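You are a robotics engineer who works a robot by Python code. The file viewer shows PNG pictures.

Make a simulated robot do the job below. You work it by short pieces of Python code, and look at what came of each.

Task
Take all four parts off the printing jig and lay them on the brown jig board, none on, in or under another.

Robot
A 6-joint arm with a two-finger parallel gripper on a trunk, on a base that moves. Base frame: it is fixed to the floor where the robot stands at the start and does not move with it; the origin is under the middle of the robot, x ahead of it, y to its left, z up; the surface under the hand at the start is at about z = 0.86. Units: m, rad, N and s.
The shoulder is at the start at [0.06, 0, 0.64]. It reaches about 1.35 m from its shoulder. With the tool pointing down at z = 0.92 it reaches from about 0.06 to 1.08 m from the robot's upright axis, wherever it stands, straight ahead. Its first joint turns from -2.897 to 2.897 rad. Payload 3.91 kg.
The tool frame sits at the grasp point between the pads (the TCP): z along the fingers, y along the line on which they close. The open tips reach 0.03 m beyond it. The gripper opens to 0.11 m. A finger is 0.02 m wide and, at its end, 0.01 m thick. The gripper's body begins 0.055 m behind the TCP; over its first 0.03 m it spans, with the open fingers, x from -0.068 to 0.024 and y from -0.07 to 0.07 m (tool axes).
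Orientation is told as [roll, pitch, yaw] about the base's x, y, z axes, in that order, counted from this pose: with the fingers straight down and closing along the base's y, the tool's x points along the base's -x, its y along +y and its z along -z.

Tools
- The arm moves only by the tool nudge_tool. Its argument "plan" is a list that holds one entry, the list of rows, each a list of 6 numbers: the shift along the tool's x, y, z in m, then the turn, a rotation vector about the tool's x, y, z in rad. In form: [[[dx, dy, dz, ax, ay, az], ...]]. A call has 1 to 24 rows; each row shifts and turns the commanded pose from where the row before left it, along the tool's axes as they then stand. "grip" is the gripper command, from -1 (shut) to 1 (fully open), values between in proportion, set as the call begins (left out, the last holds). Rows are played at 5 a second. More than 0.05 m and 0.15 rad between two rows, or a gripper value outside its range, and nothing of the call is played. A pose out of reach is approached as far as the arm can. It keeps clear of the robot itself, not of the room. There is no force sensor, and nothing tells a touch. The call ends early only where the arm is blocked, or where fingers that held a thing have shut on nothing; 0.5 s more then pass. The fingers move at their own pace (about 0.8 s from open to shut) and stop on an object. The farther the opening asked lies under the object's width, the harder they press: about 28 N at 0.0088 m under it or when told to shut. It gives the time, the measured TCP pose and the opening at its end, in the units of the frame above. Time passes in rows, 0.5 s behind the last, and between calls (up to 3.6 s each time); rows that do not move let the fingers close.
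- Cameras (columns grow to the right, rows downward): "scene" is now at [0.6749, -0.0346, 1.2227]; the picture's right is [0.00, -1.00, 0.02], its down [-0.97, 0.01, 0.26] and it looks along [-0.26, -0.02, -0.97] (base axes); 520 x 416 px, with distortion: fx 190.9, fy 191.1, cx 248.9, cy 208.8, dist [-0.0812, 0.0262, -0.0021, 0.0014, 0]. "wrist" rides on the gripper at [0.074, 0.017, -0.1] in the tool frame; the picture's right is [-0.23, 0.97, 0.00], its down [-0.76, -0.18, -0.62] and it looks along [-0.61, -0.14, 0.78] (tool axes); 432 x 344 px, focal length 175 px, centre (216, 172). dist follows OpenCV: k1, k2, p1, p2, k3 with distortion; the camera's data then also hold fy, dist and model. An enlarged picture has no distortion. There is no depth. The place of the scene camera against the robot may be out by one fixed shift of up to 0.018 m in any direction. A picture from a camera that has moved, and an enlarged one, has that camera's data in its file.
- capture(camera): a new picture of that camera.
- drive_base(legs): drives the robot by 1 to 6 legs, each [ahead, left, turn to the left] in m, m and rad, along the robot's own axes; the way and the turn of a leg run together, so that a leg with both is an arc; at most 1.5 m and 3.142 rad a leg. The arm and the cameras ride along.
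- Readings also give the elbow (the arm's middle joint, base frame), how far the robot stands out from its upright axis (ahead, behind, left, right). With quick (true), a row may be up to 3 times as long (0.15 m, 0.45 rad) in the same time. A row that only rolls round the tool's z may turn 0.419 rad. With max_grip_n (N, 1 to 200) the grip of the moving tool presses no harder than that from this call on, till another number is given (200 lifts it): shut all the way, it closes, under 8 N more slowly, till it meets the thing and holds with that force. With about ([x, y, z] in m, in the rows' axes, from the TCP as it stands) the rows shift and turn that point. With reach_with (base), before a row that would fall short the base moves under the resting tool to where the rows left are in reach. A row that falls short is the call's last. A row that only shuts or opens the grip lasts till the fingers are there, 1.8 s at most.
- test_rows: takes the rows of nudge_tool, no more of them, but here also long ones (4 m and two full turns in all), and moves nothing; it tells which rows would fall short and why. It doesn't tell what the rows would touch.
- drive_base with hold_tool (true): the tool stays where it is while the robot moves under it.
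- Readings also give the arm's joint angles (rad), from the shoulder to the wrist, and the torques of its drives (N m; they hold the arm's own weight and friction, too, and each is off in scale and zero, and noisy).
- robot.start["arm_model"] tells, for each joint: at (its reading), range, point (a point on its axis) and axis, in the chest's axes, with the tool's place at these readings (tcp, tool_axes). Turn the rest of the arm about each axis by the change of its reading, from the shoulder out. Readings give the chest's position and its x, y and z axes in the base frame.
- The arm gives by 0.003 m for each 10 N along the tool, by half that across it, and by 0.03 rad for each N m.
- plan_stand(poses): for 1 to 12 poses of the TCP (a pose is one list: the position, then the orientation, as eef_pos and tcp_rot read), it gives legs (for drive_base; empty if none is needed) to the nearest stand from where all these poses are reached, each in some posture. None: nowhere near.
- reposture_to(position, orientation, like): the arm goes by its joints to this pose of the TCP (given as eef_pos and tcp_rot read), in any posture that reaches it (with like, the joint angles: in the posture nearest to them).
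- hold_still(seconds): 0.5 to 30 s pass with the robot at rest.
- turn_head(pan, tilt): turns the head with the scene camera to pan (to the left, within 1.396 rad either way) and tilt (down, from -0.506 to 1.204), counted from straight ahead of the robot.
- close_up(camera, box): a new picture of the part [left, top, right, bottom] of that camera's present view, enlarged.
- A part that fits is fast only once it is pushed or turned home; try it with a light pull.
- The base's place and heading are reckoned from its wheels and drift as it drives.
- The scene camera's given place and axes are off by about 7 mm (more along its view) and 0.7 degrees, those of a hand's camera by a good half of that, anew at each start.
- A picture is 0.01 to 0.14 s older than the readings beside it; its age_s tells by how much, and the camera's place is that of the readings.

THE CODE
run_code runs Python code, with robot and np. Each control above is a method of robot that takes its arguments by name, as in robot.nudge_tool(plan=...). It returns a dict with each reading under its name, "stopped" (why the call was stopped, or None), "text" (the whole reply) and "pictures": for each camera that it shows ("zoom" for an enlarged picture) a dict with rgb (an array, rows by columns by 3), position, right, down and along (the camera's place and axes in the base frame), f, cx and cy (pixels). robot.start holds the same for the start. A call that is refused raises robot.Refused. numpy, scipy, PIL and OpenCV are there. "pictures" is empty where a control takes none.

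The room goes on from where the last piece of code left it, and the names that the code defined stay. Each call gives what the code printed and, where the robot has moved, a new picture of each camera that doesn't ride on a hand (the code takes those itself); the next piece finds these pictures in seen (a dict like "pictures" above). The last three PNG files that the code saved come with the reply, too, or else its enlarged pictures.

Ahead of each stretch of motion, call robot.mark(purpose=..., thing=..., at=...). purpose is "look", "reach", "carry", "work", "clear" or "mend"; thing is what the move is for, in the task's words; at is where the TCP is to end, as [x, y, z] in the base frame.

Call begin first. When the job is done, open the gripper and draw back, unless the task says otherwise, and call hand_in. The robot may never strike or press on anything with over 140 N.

Request:
begin()

```text
The code runs in /workdir/runs/start0.
clock: 0.0
eef_pos: [0.5964, -0.0316, 1.2119]
tcp_rot: [0.0, -0.001, -0.001]
grip_width: 0.1101
joint angles: [0.059, -0.052, 0.0, 1.365, 0.002, 1.824, -0.059]
joint torques: [-0.2, -22.86, -0.31, -17.07, -0.14, 0.05, 0.15]
elbow: [0.0754, 0.0005, 1.2354]
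robot x, y, heading: [-0.0038, 0.0007, -0.001]
stands out: [0.714, 0.305, 0.305, 0.305]
chest position: [0.0626, 0.0006, 0.6396]
chest axes: [[1.0, 0.0, -0.0027], [0.0, 1.0, 0.0001], [0.0027, -0.0001, 1.0]]
head pan, tilt: [-0.026, 0.262]
at 0 s; pictures: scene
```

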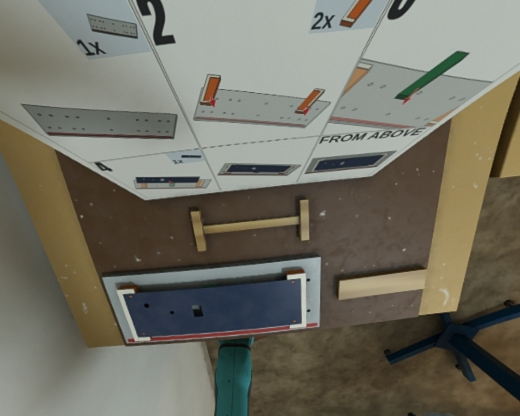

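```python
from PIL import Image
import cv2
print(robot.start.keys())
print(robot.start['text'])
print(robot.start['arm_model'])
def save(p,name,s=1):
    im=Image.fromarray(p['rgb'])
    if s!=1: im=im.resize((im.width*s,im.height*s),Image.LANCZOS)
    im.save(name)
r=robot.capture(camera='wrist'); w0=r['pictures']['wrist']; save(w0,'w0.png',2)
print({k:v for k,v in w0.items() if k!='rgb'})
r=robot.capture(camera='scene'); s0=r['pictures']['scene']; save(s0,'s0.png',2)
print({k:v for k,v in s0.items() if k!='rgb'})
r=robot.close_up(camera='scene',box=[90,230,340,370]); z0=r['pictures']['zoom']; save(z0,'z0.png')
print({k:v for k,v in z0.items() if k!='rgb'}, z0['rgb'].shape)
```

```text
dict_keys(['stopped', 'text', 'clock', 'eef_pos', 'tcp_rot', 'grip_width', 'joint angles', 'joint torques', 'elbow', 'robot x, y, heading', 'stands out', 'chest position', 'chest axes', 'head pan, tilt', 'pictures', 'arm_model'])
clock: 0.0
eef_pos: [0.5964, -0.0316, 1.2119]
tcp_rot: [0.0, -0.001, -0.001]
grip_width: 0.1101
joint angles: [0.059, -0.052, 0.0, 1.365, 0.002, 1.824, -0.059]
joint torques: [-0.2, -22.86, -0.31, -17.07, -0.14, 0.05, 0.15]
elbow: [0.0754, 0.0005, 1.2354]
robot x, y, heading: [-0.0038, 0.0007, -0.001]
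stands out: [0.714, 0.305, 0.305, 0.305]
chest position: [0.0626, 0.0006, 0.6396]
chest axes: [[1.0, 0.0, -0.0027], [0.0, 1.0, 0.0001], [0.0027, -0.0001, 1.0]]
head pan, tilt: [-0.026, 0.262]
{'at': [0.05952, -0.05219, 0.0, 1.36572, 0.0014, 1.82404, -0.05952], 'range': [[-2.86234, 2.86234], [-1.46608, 2.05949], [0.0, 0.0], [0.03491, 2.56563], [-2.86234, 2.86234], [-2.00713, 2.00713], [-3.00197, 3.00197]], 'point': [[-0.0013, 0.0, -0.1493], [-0.0017, 0.0001, 0.0007], [-0.0114, 0.0006, 0.1783], [0.012, -0.0008, 0.5951], [0.169, -0.0101, 0.6848], [0.528, -0.0315, 0.7804], [0.5285, -0.0315, 0.7104]], 'axis': [[0.0027, -0.0001, -1.0], [0.0595, 0.9982, 0.0001], [0.0, 0.0, 0.0], [0.0595, 0.9982, 0.0001], [0.9647, -0.0575, 0.257], [0.0591, 0.9983, 0.0014], [0.0067, 0.001, -1.0]], 'slides': [False, False, False, False, False, False, False], 'tcp': [0.5294, -0.0313, 0.5754], 'tool_axes': [[-1.0, -0.0004, -0.0067], [-0.0004, 1.0, 0.001], [0.0067, 0.001, -1.0]]}
{'position': array([ 0.5239, -0.0136,  1.3131]), 'right': array([0.2268, 0.9739, 0.0016]), 'down': array([ 0.7619, -0.1785,  0.6225]), 'along': array([ 0.6066, -0.14  , -0.7826]), 'f': 174.7, 'cx': 216.0, 'cy': 172.0, 'age_s': 0.02}
{'position': array([ 0.6749, -0.0346,  1.2227]), 'right': array([ 3.000e-04, -9.997e-01,  2.480e-02]), 'down': array([-0.9663,  0.0061,  0.2574]), 'along': array([-0.2575, -0.0241, -0.966 ]), 'f': 190.9, 'cx': 248.9, 'cy': 208.8, 'fy': 191.1, 'dist': array([-0.0812,  0.0262, -0.0021,  0.0014,  0.    ]), 'model': 'radial', 'age_s': 0.045}
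{'position': array([ 0.6749, -0.0346,  1.2227]), 'right': array([ 3.000e-04, -9.997e-01,  2.480e-02]), 'down': array([-0.9663,  0.0061,  0.2574]), 'along': array([-0.2575, -0.0241, -0.966 ]), 'f': 370.8, 'cx': 332.4, 'cy': 19.2, 'age_s': 0.045} (417, 520, 3)
at 0 s; pictures: w0.png, s0.png, z0.png
```

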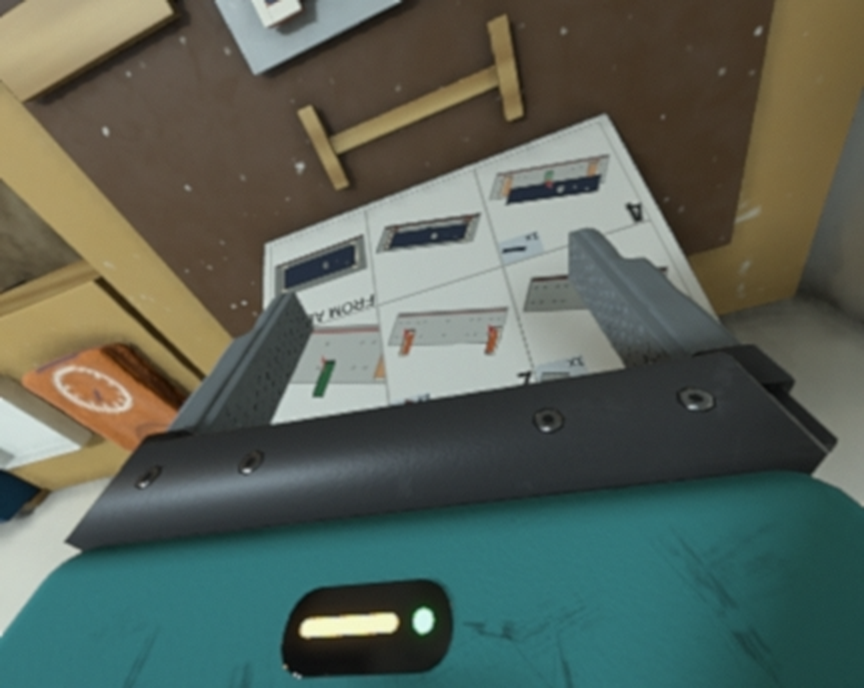

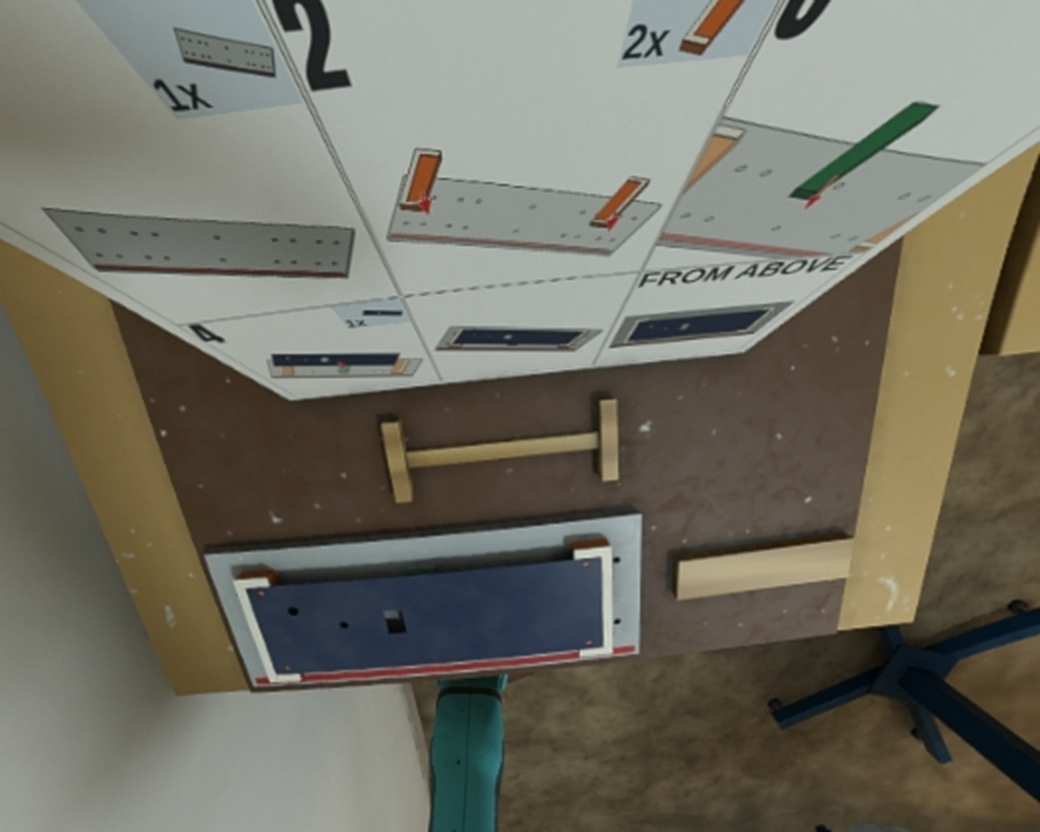

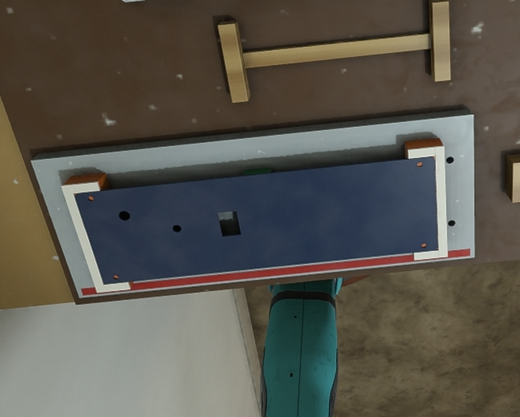

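```python
def zoom(cam,box,name,s=2):
    r=robot.close_up(camera=cam,box=box); z=r['pictures']['zoom']; save(z,name,s); return z
za=zoom('scene',[160,0,380,150],'za.png')
zb=zoom('scene',[300,0,520,180],'zb.png')
zc=zoom('scene',[90,120,310,210],'zc.png')
```

```text
at 0 s; pictures: za.png, zb.png, zc.png
```

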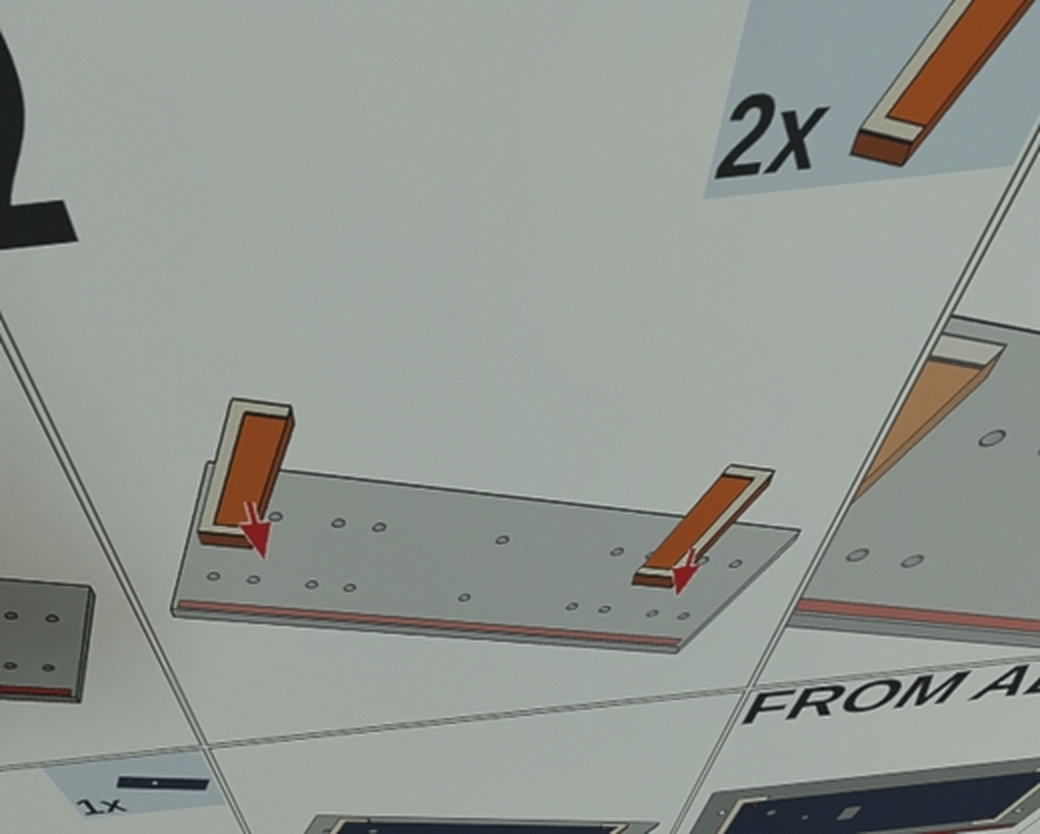

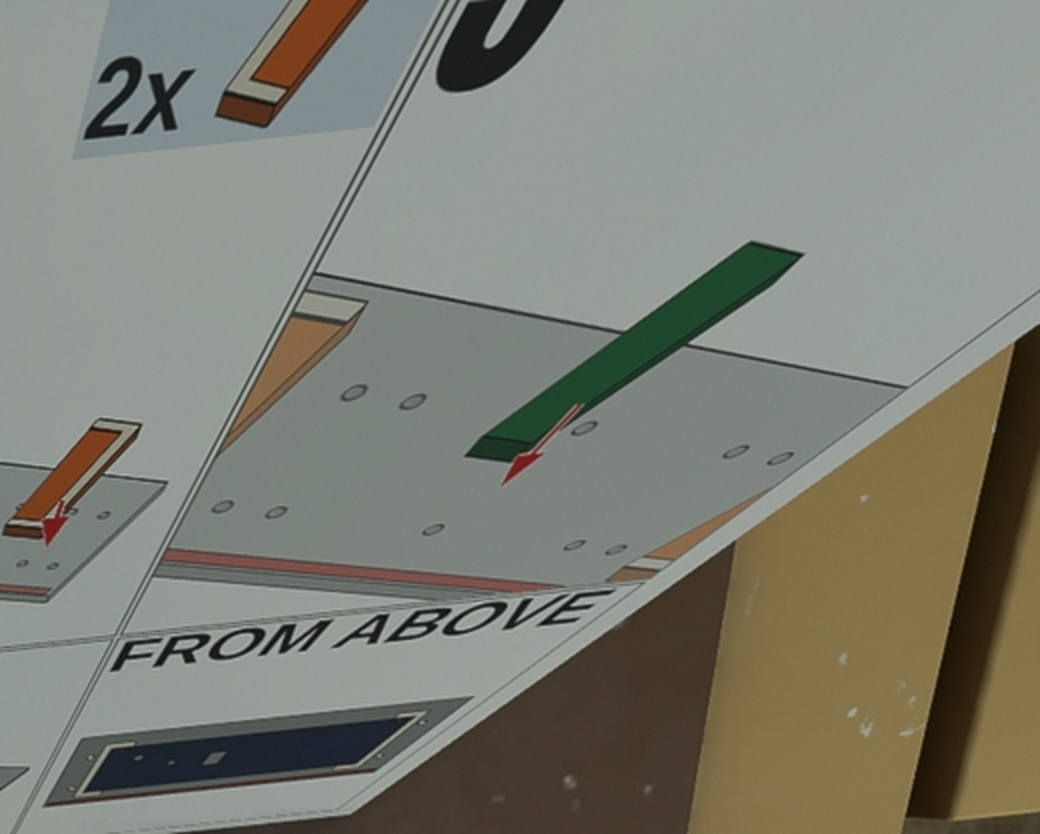

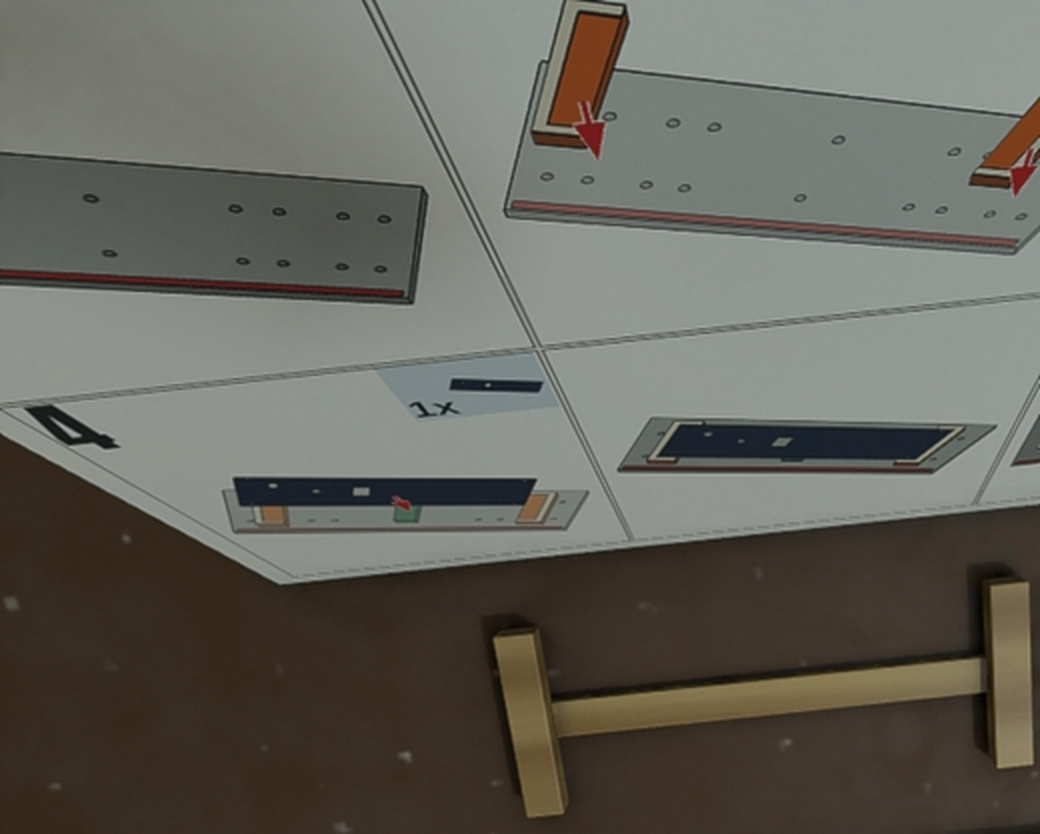

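```python
def proj(p,P):
    P=np.asarray(P,float); d=P-p['position']
    x=d@p['right'];y=d@p['down'];z=d@p['along']
    x=x/z;y=y/z
    if 'dist' in p:
        k1,k2,p1,p2,k3=p['dist']; r2=x*x+y*y; k=1+k1*r2+k2*r2**2+k3*r2**3
        x,y=x*k+2*p1*x*y+p2*(r2+2*x*x), y*k+p1*(r2+2*y*y)+2*p2*x*y
    u=np.stack([p['f']*x+p['cx'],p.get('fy',p['f'])*y+p['cy']],-1)
    u[z<=0]=-1e4
    return u
def ray(p,u,v):
    if 'dist' in p:
        K=np.array([[p['f'],0,p['cx']],[0,p['fy'],p['cy']],[0,0,1]])
        x,y=cv2.undistortPointsIter(np.array([[[u,v]]],float),K,np.array(p['dist']),None,None,(3,100,1e-9))[0,0]
    else: x=(u-p['cx'])/p['f'];y=(v-p['cy'])/p['f']
    d=x*p['right']+y*p['down']+p['along']; return d/np.linalg.norm(d)
def hit(p,u,v,z):
    d=ray(p,u,v); return p['position']+d*(z-p['position'][2])/d[2]
def tri(obs):
    A=np.zeros((3,3));b=np.zeros(3)
    for p,u,v in obs:
        d=ray(p,u,v);M=np.eye(3)-np.outer(d,d);A+=M;b+=M@p['position']
    X=np.linalg.solve(A,b)
    return X,[np.linalg.norm(np.cross(ray(p,u,v),X-p['position'])) for p,u,v in obs]
def ortho(p,z,xr,yr,res=0.001,name=None,grid=0.05):
    xs=np.arange(xr[1],xr[0],-res);ys=np.arange(yr[1],yr[0],-res)
    X,Y=np.meshgrid(xs,ys,indexing='ij');P=np.stack([X,Y,np.full_like(X,z)],-1)
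    u=proj(p,P).astype(np.float32)
    im=cv2.remap(p['rgb'],u[...,0],u[...,1],cv2.INTER_CUBIC).copy()
    if grid:
        ov=im.copy()
        for x in np.arange(np.ceil(xr[0]/grid)*grid,xr[1],grid):
            r=int(round((xr[1]-x)/res));cv2.line(ov,(0,r),(im.shape[1],r),(255,255,0),1);cv2.putText(im,'%.2f'%x,(0,r-2),0,0.4,(255,255,0),1);cv2.putText(ov,'%.2f'%x,(0,r-2),0,0.4,(255,255,0),1)
        for y in np.arange(np.ceil(yr[0]/grid)*grid,yr[1],grid):
            c=int(round((yr[1]-y)/res));cv2.line(ov,(c,0),(c,im.shape[0]),(255,255,0),1);cv2.putText(im,'%.2f'%y,(c+2,12),0,0.4,(255,255,0),1);cv2.putText(ov,'%.2f'%y,(c+2,12),0,0.4,(255,255,0),1)
        im=cv2.addWeighted(im,0.75,ov,0.25,0)
    if name: Image.fromarray(im).save(name)
    return im
ortho(s0,0.86,(0.25,0.8),(-0.55,0.5),0.001,'o.png')
ortho(w0,0.86,(0.25,0.9),(-0.55,0.5),0.001,'ow.png')
zd=zoom('scene',[320,240,450,330],'zd.png')
```

```text
at 0 s; pictures: o.png, ow.png, zd.png
```

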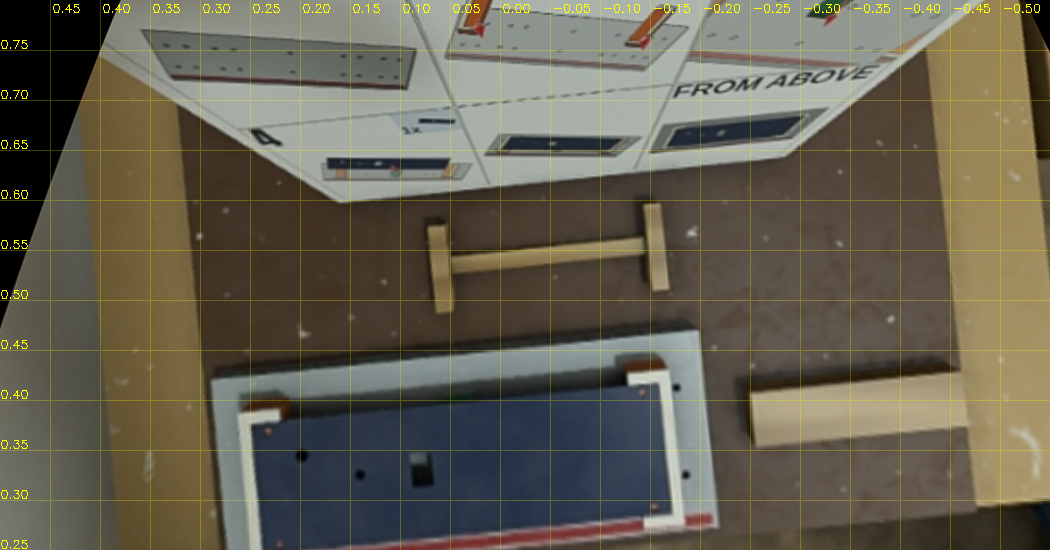

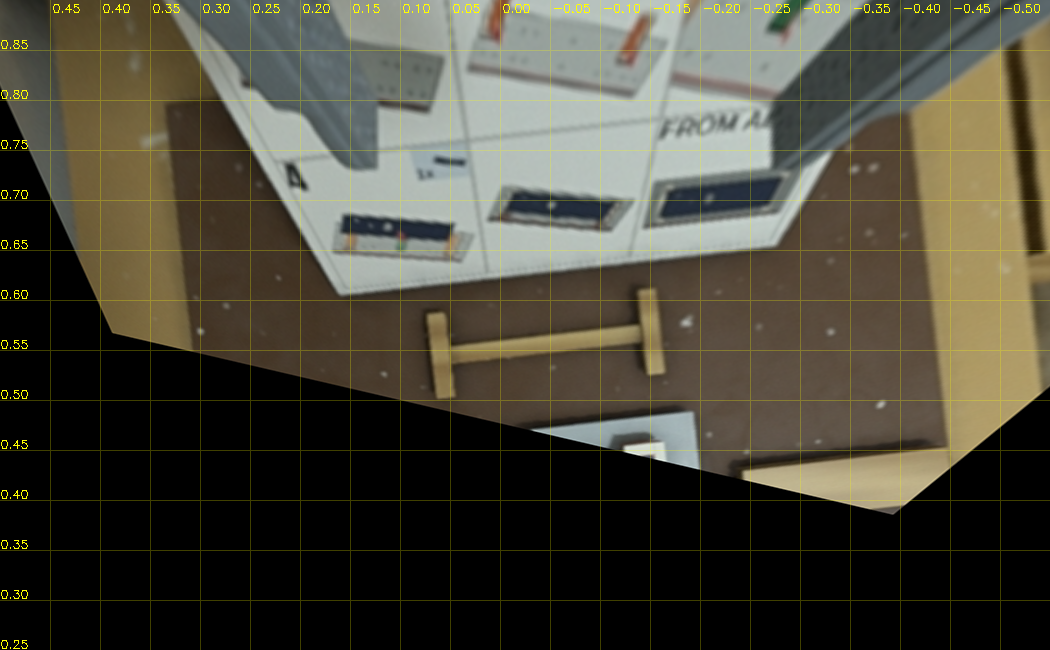

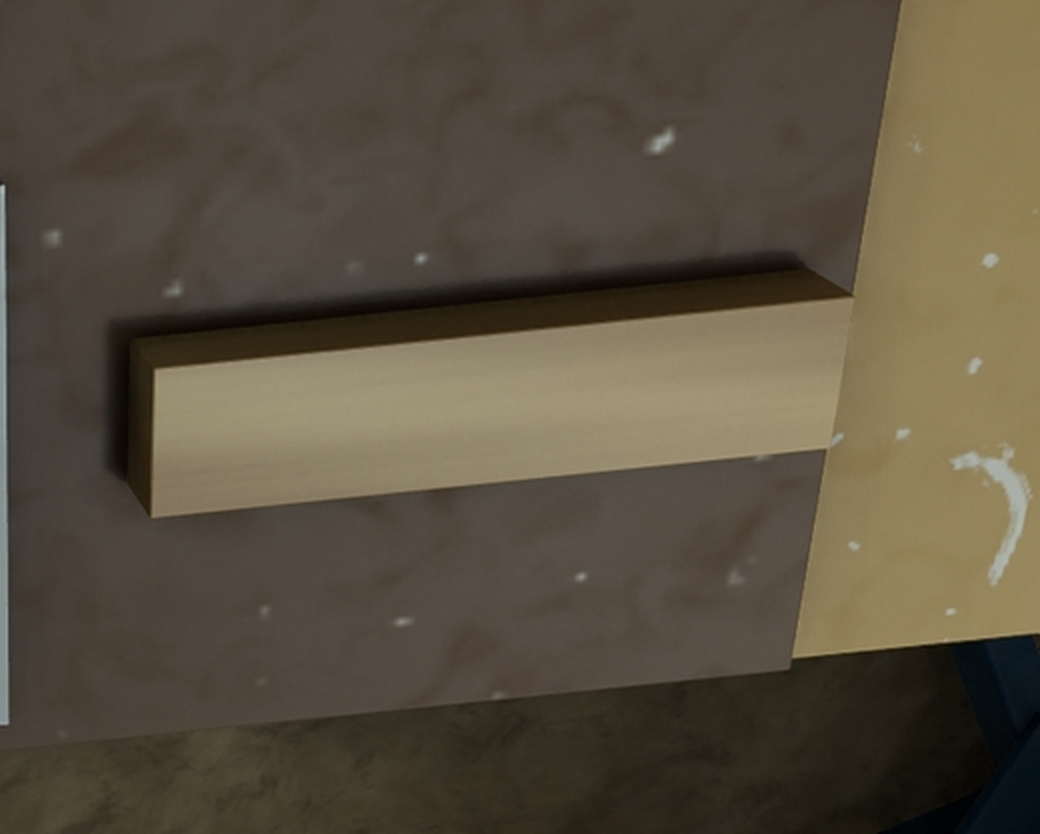

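```python
z1=zoom('scene',[250,250,350,335],'z1.png')
z2=zoom('scene',[95,265,195,350],'z2.png')
z3=zoom('scene',[170,265,260,345],'z3.png')
```

```text
at 0 s; pictures: z1.png, z2.png, z3.png
```

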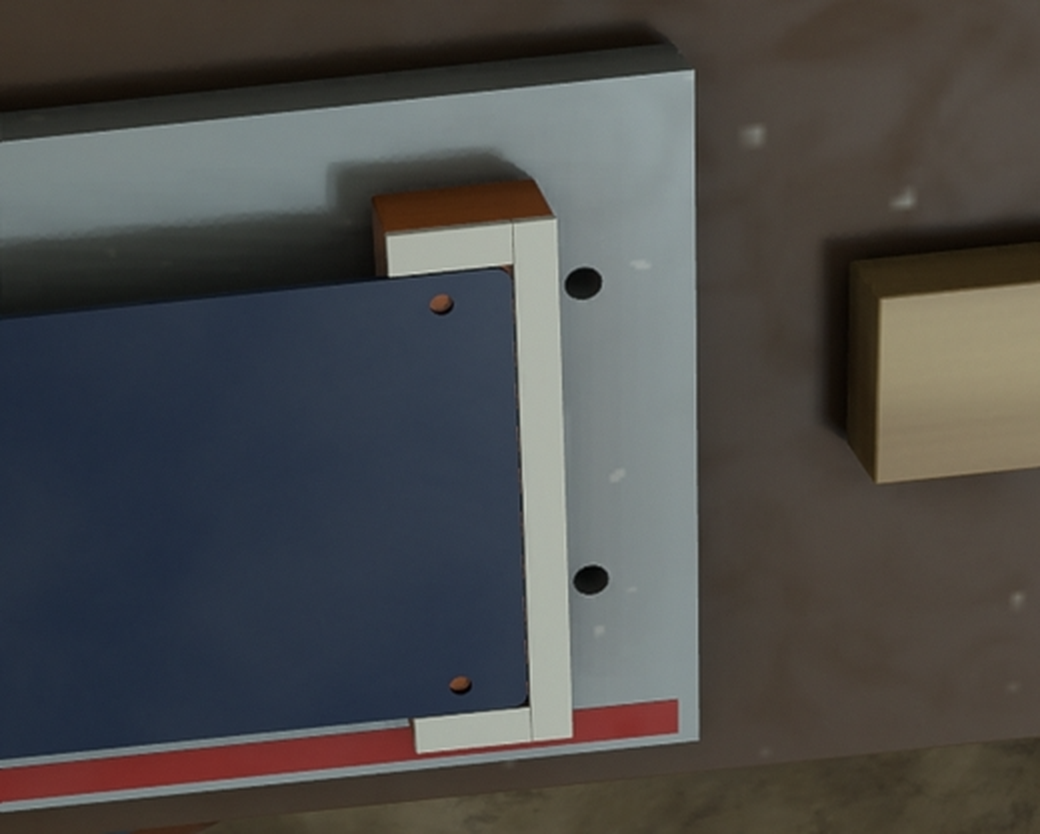

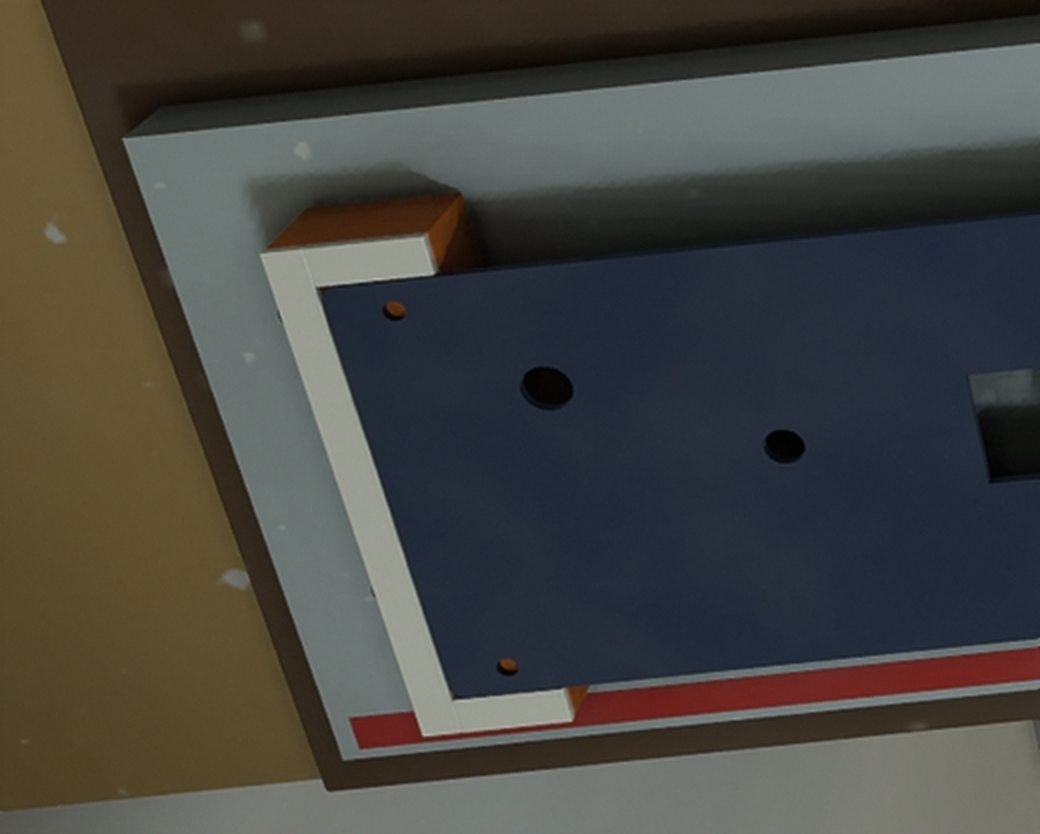

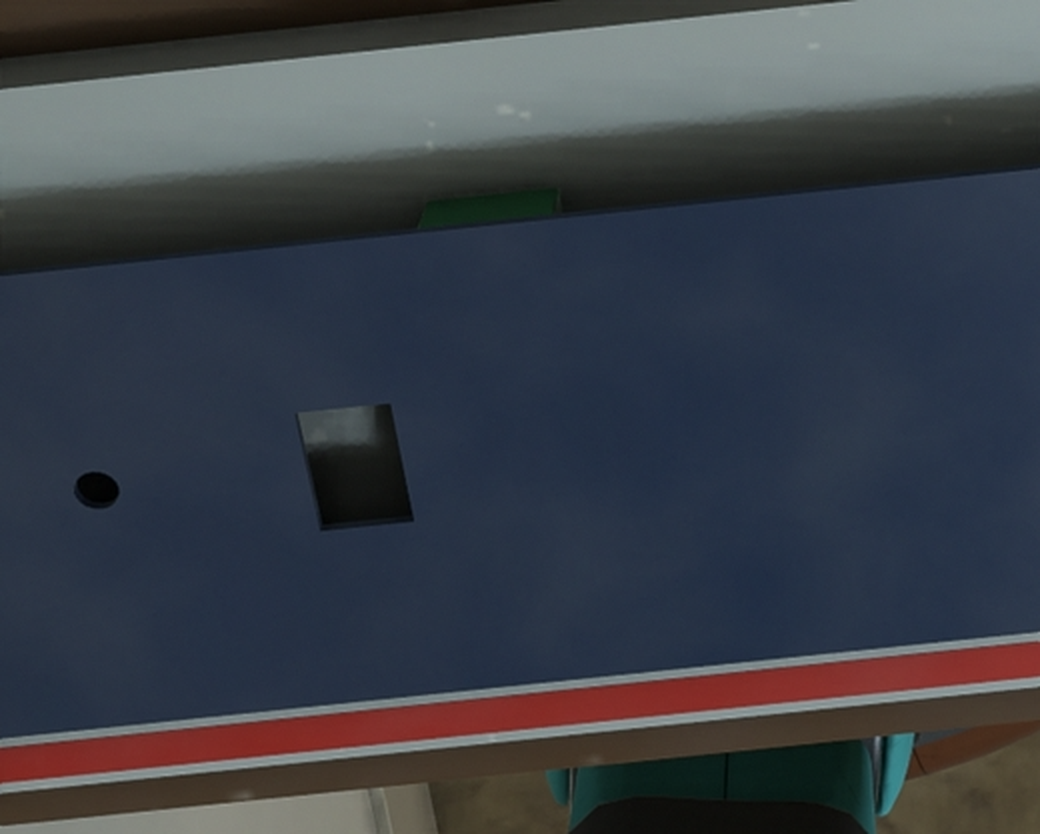

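```python
y1=zoom('wrist',[100,0,180,60],'y1.png')
y2=zoom('wrist',[140,0,270,100],'y2.png')
z4=zoom('scene',[180,185,320,265],'z4.png')
```

```text
at 0 s; pictures: y1.png, y2.png, z4.png
```

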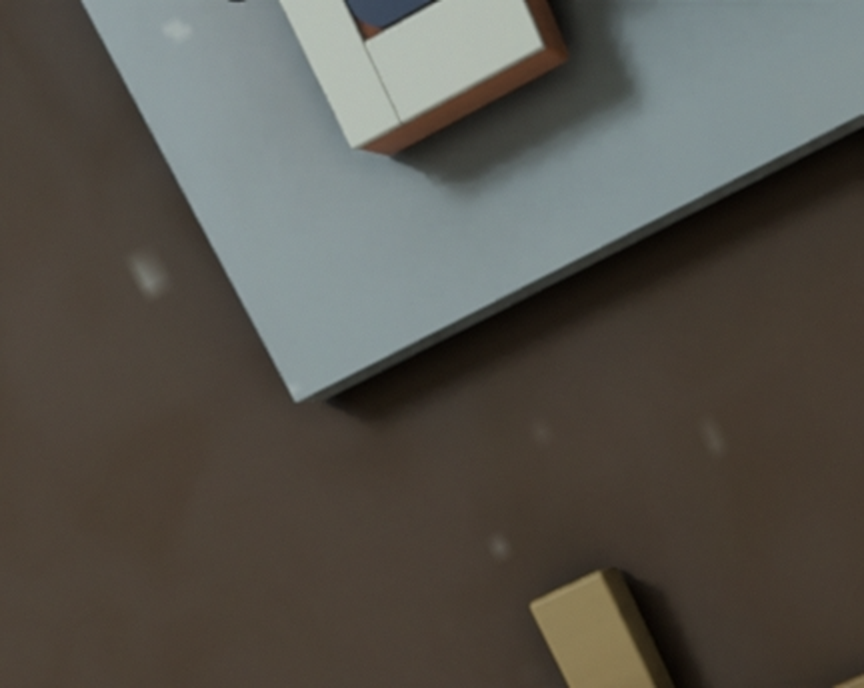

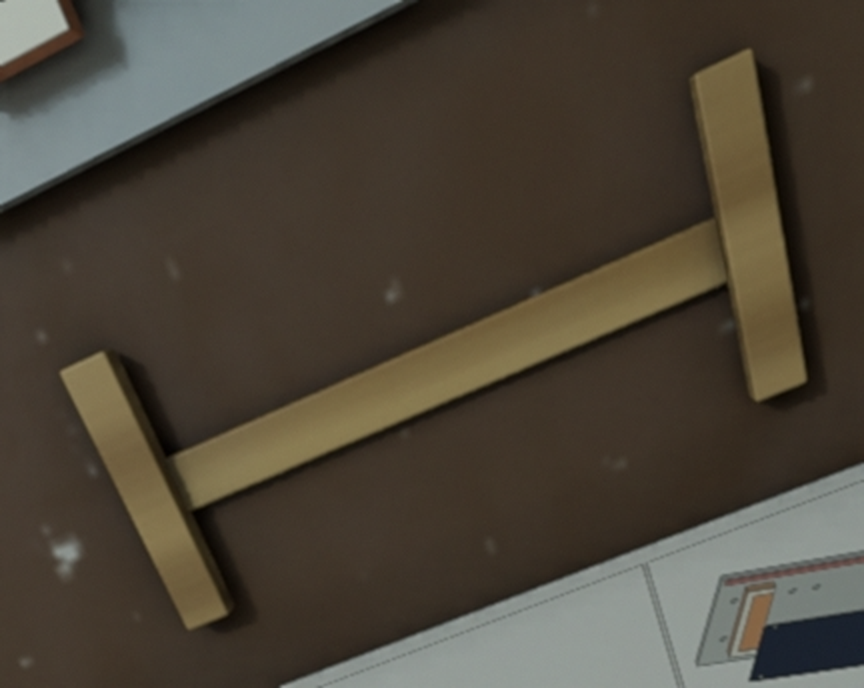

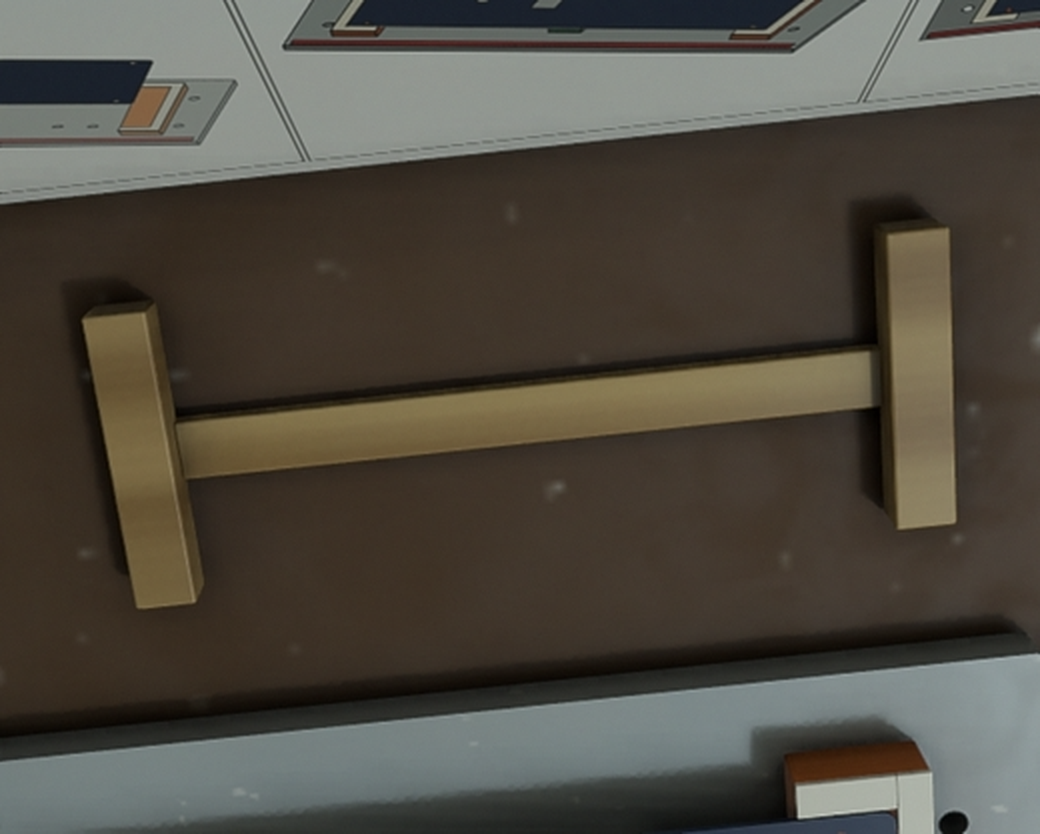

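```python
np.set_printoptions(precision=4,suppress=True)
def T(*o): 
    X,e=tri([(p,u/2,v/2) for p,u,v in o]); return X,np.round(e,4)
print('jig corner top',T((z1,694,70),(y1,297,402)))
print('jig corner bottom',T((z1,668,42),(y1,330,400)))
print('nest outer corner',T((z1,556,218),(y1,354,148)))
print('nest inner corner',T((z1,386,235),(y1,545,47)))
print('nest bottom outer',T((z1,535,180),(y1,390,156)))
print('nest bottom inner',T((z1,372,198),(y1,568,60)))
print('speck',T((z1,753,135),(y1,148,275)))
print('speck',T((z4,555,488),(y2,393,292)))
print('speck',T((z4,511,212),(y2,490,546)))
print('speck',T((z4,86,553),(y2,805,84)))
print('speck',T((z4,958,539),(y2,42,336)))
print('speck',T((zd,660,141),(w0,106,131)))
for a,b in [((956,523),(61,372)),((948,228),(190,630)),((83,320),(806,381)),((137,608),(751,48))]:
    print('H',T((z4,*a),(y2,*b)))
print('sheet bl',T((s0,291,400),(w0,605,115)))
print('sheet br',T((s0,745,351),(w0,266,243)))
print('sheet pt',T((s0,405,297),(w0,503,265)))
print('sheet pt',T((s0,640,272),(w0,381,304)))
print('sheet green',T((s0,928,104),(w0,319,396)))
def H(p,u,v,z): return hit(p,u/2,v/2,z)
for z in (0.89,0.9,0.91,0.92):
    a=H(z1,513,266,z);b=H(z1,529,707,z);c=H(z2,318,288,z);d=H(z2,453,699,z)
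    print(z,a,b,c,d,np.linalg.norm(a-b),np.linalg.norm(c-d),np.linalg.norm(a-c),np.linalg.norm(b-d))
```

```text
jig corner top (array([ 0.4928, -0.1773,  0.902 ]), array([0.0023, 0.0023]))
jig corner bottom (array([ 0.493 , -0.1761,  0.8905]), array([0.0024, 0.0024]))
nest outer corner (array([ 0.4673, -0.1465,  0.9151]), array([0.0022, 0.0022]))
nest inner corner (array([ 0.4633, -0.1123,  0.9142]), array([0.0021, 0.0021]))
nest bottom outer (array([ 0.4677, -0.1459,  0.902 ]), array([0.0025, 0.0025]))
nest bottom inner (array([ 0.4636, -0.1123,  0.9016]), array([0.002, 0.002]))
speck (array([ 0.4706, -0.1971,  0.8907]), array([0.002, 0.002]))
speck (array([ 0.5328, -0.0518,  0.8844]), array([0.0024, 0.0024]))
speck (array([ 0.6062, -0.04  ,  0.8834]), array([0.0027, 0.0027]))
speck (array([0.5139, 0.0723, 0.8804]), array([0.0021, 0.0021]))
speck (array([ 0.5194, -0.1572,  0.8894]), array([0.0025, 0.0025]))
speck (array([ 0.4994, -0.3537,  0.8952]), array([0.0021, 0.0021]))
H (array([ 0.5289, -0.1522,  0.9003]), array([0.0025, 0.0025]))
H (array([ 0.6053, -0.1431,  0.9018]), array([0.0029, 0.0029]))
H (array([0.5817, 0.065 , 0.892 ]), array([0.0025, 0.0025]))
H (array([0.5038, 0.0565, 0.8924]), array([0.0019, 0.0019]))
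sheet bl (array([0.6024, 0.1502, 0.8822]), array([0.0024, 0.0024]))
sheet br (array([ 0.6462, -0.2567,  0.8961]), array([0.0041, 0.0041]))
sheet pt (array([0.6865, 0.0161, 0.9983]), array([0.0039, 0.0039]))
sheet pt (array([ 0.6975, -0.1109,  1.0112]), array([0.0046, 0.0046]))
sheet green (array([ 0.7412, -0.176 ,  1.0841]), array([0.0026, 0.0026]))
0.89 [ 0.4381 -0.1495  0.89  ] [ 0.3166 -0.1621  0.89  ] [0.4    0.2262 0.89  ] [0.2788 0.2145 0.89  ] 0.12217526975605275 0.12175488511759727 0.3775814540594489 0.37848871826613195
0.9 [ 0.4452 -0.146   0.9   ] [ 0.3273 -0.1583  0.9   ] [0.4082 0.2183 0.9   ] [0.2907 0.207  0.9   ] 0.11850303441622556 0.11809528532446235 0.3662324473248697 0.3671124417928488
0.91 [ 0.4523 -0.1426  0.91  ] [ 0.3381 -0.1544  0.91  ] [0.4165 0.2105 0.91  ] [0.3026 0.1995 0.91  ] 0.11483079907639829 0.11443568553132744 0.3548834405902905 0.35573616531956553
0.92 [ 0.4595 -0.1391  0.92  ] [ 0.3489 -0.1506  0.92  ] [0.4248 0.2027 0.92  ] [0.3145 0.192  0.92  ] 0.11115856373657104 0.11077608573819256 0.3435344338557113 0.3443598888462823
at 0 s; pictures: none, as the robot has not moved
```

```python
for z in (0.89,0.915):
    W=[H(z3,*q,z) for q in [(296,412),(391,404),(414,521),(320,530)]]
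    print(z,np.array(W),[np.linalg.norm(W[i]-W[(i+1)%4]) for i in range(4)])
y3=zoom('wrist',[0,0,140,110],'y3.png')
y4=zoom('wrist',[260,0,420,130],'y4.png')
y5=zoom('wrist',[270,100,380,190],'y5.png')
y6=zoom('wrist',[75,135,175,225],'y6.png')
ze=zoom('scene',[0,0,260,200],'ze.png')
```

```text
0.89 [[0.3727 0.0802 0.89  ]
 [0.3744 0.0596 0.89  ]
 [0.3433 0.0566 0.89  ]
 [0.3413 0.0774 0.89  ]] [np.float64(0.020622057984377027), np.float64(0.03125518856257414), np.float64(0.02086815492271848), np.float64(0.03153642917586184)]
0.915 [[0.3954 0.0716 0.915 ]
 [0.3969 0.0526 0.915 ]
 [0.3682 0.0498 0.915 ]
 [0.3664 0.069  0.915 ]] [np.float64(0.01907245939823506), np.float64(0.028906587077559536), np.float64(0.01930006393062964), np.float64(0.029166694491772404)]
at 0 s; pictures: y5.png, y6.png, ze.png
```

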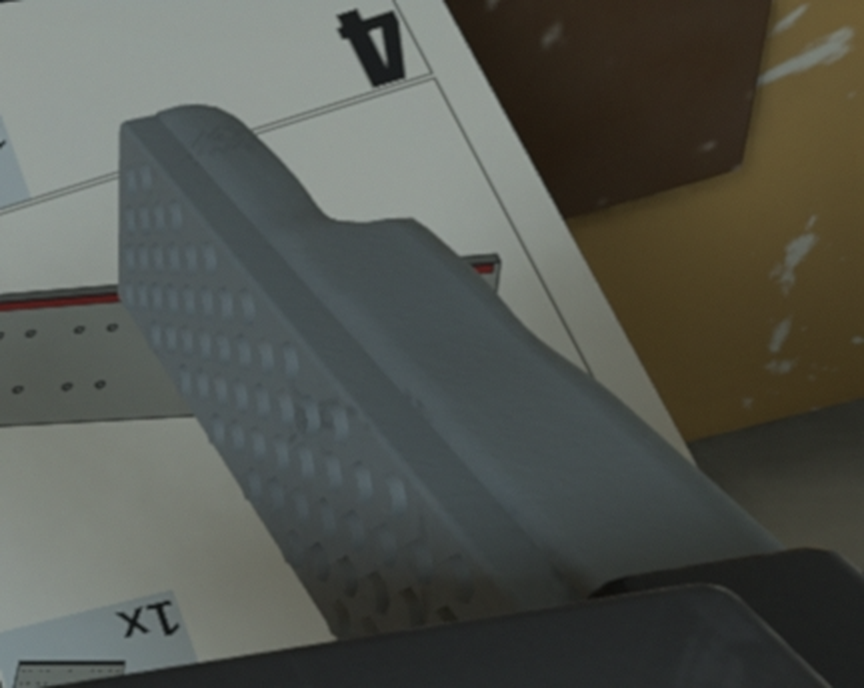

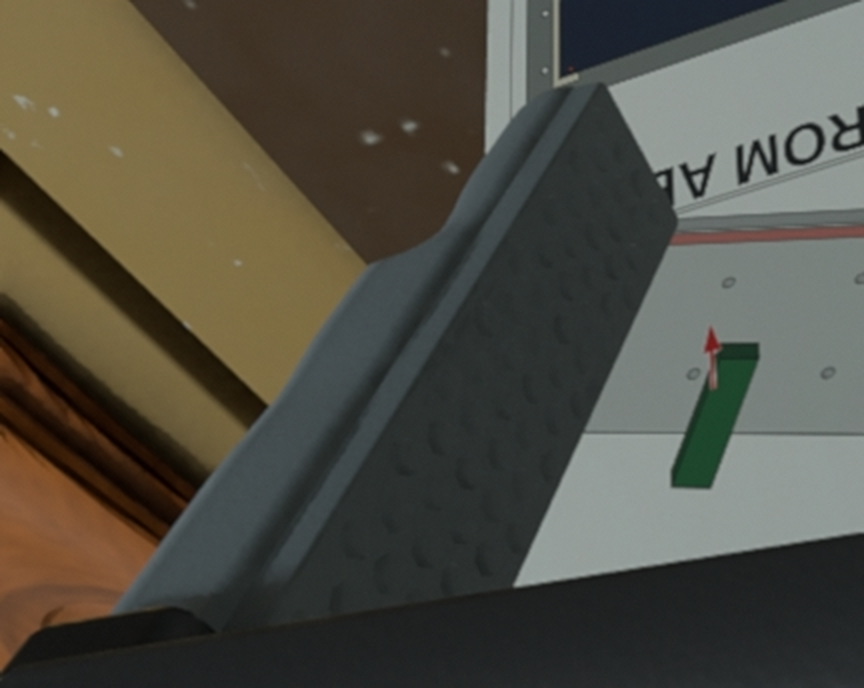

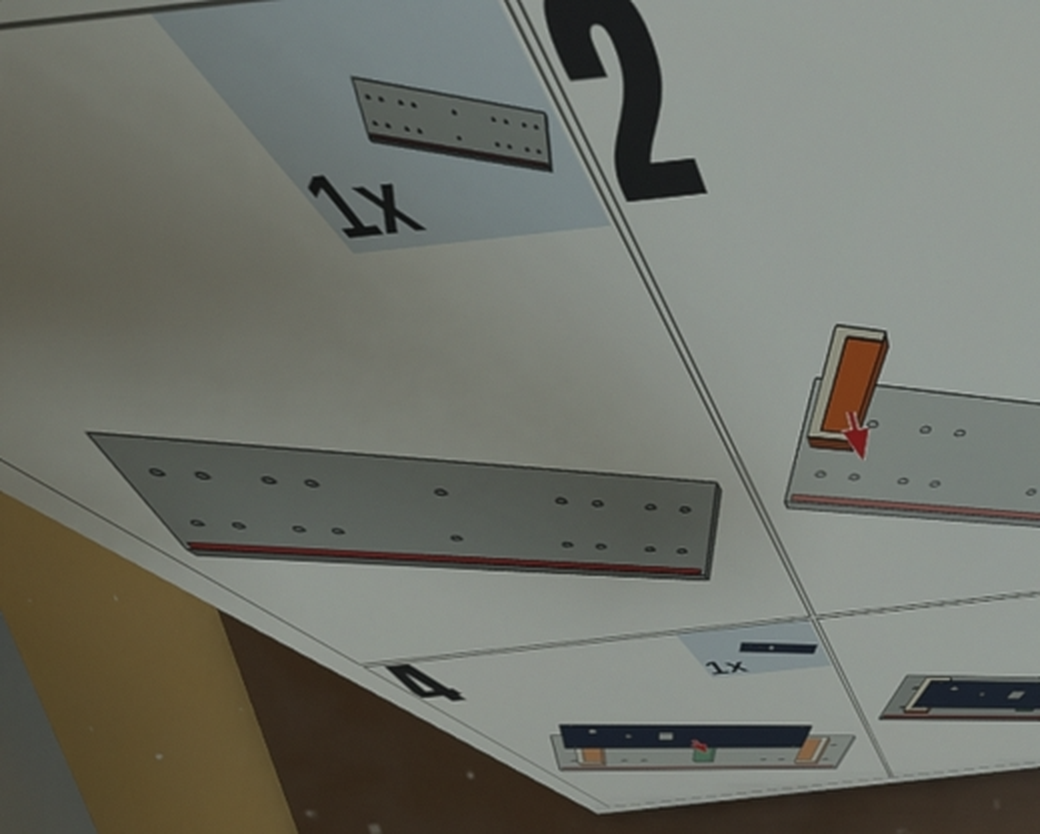

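```python
from scipy.spatial.transform import Rotation as Rot
R0=np.diag([-1.,1,-1])
def Rof(rpy): return Rot.from_euler('xyz',rpy).as_matrix()@R0
def rpyof(R): return Rot.from_matrix(R@R0).as_euler('xyz')
st=robot.start
def pose(s=None):
    s=s or st; return np.array(s['eef_pos'],float),Rof(s['tcp_rot'])
def rows_from(poses,p=None,R=None):
    if p is None: p,R=pose()
    rows=[]
    for q,Q in poses:
        rows.append(list(map(float,np.r_[R.T@(q-p),Rot.from_matrix(R.T@Q).as_rotvec()])));p,R=q,Q
    return rows
def path(way,v=0.04,w=0.13,blend=0.03,start=None,ramp=2.0):
    # way: list of (pos,R[,vmax]); corners rounded, eased at both ends
    p,R=start or pose()
    P=[p];Q=[R];V=[]
    for a in way: P.append(np.array(a[0],float));Q.append(a[1]);V.append(a[2] if len(a)>2 else v)
    T_=[max(np.linalg.norm(P[i+1]-P[i])/V[i],Rot.from_matrix(Q[i].T@Q[i+1]).magnitude()/w,1e-6) for i in range(len(V))]
    t=np.r_[0,np.cumsum(T_)]
    rv=np.array([Rot.from_matrix(R.T@q).as_rotvec() for q in Q]);X=np.c_[np.array(P),rv]
    n=int(np.ceil(t[-1]+ramp-1e-6));out=[]
    for k in range(1,n+1):
        tt=k*(t[-1]+ramp)/n-np.linspace(0,ramp,41)
        x=np.array([np.interp(tt,t,X[:,j]).mean() for j in range(6)])
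        out.append((x[:3],R@Rot.from_rotvec(x[3:]).as_matrix()))
    return out
def show(r): print({k:r[k] for k in ['stopped','clock','eef_pos','tcp_rot','grip_width','joint angles','joint torques']})
def go(way,grip=None,max_grip_n=None,**kw):
    global st
    rows=rows_from(path(way,**kw))
    assert len(rows)<=24,len(rows)
    a={}
    if grip is not None:a['grip']=grip
    if max_grip_n is not None:a['max_grip_n']=max_grip_n
    st=robot.nudge_tool(plan=[rows],**a);show(st);return st
def test(way,**kw):
    rows=rows_from(path(way,**kw));print(len(rows),robot.test_rows(plan=[rows])['text'])
th=np.radians(5.7)
Rp=Rof([0,0,th-np.pi/2])
tgt=[0.36,0.04,1.02]
test([(tgt,Rp)])
```

```text
14 every row is in reach
at 0 s; pictures: scene
```

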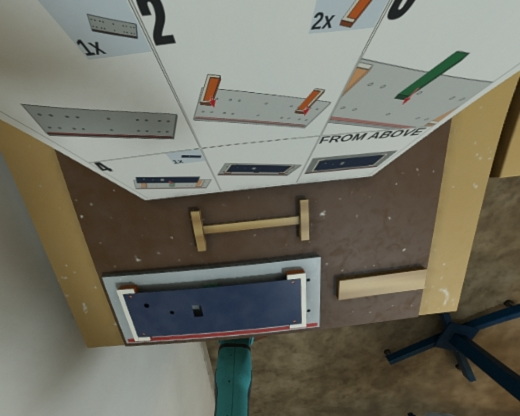

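```python
robot.mark(purpose='reach',thing='blue panel on the printing jig',at=tgt)
go([(tgt,Rp)])
stA=st
wA=robot.capture(camera='wrist')['pictures']['wrist'];save(wA,'wA.png',2)
print({k:v for k,v in wA.items() if k!='rgb'})
zA=zoom('scene',[130,250,330,410],'zA.png')
```

```text
{'stopped': None, 'clock': 3.9, 'eef_pos': [0.3576, 0.0401, 1.0199], 'tcp_rot': [0.001, -0.005, -1.468], 'grip_width': 0.1101, 'joint angles': [-0.138, -0.506, 0.0, 2.08, -0.003, 1.566, 1.606], 'joint torques': [-0.66, 2.9, -0.22, -18.26, -0.22, 0.32, 0.17]}
{'position': array([0.3688, 0.1158, 1.1211]), 'right': array([ 0.992 , -0.1269,  0.0009]), 'down': array([-0.0997, -0.7749,  0.6241]), 'along': array([-0.0785, -0.6192, -0.7813]), 'f': 174.7, 'cx': 216.0, 'cy': 172.0, 'age_s': 0.038}
at 4 s; pictures: scene, wA.png, zA.png
```

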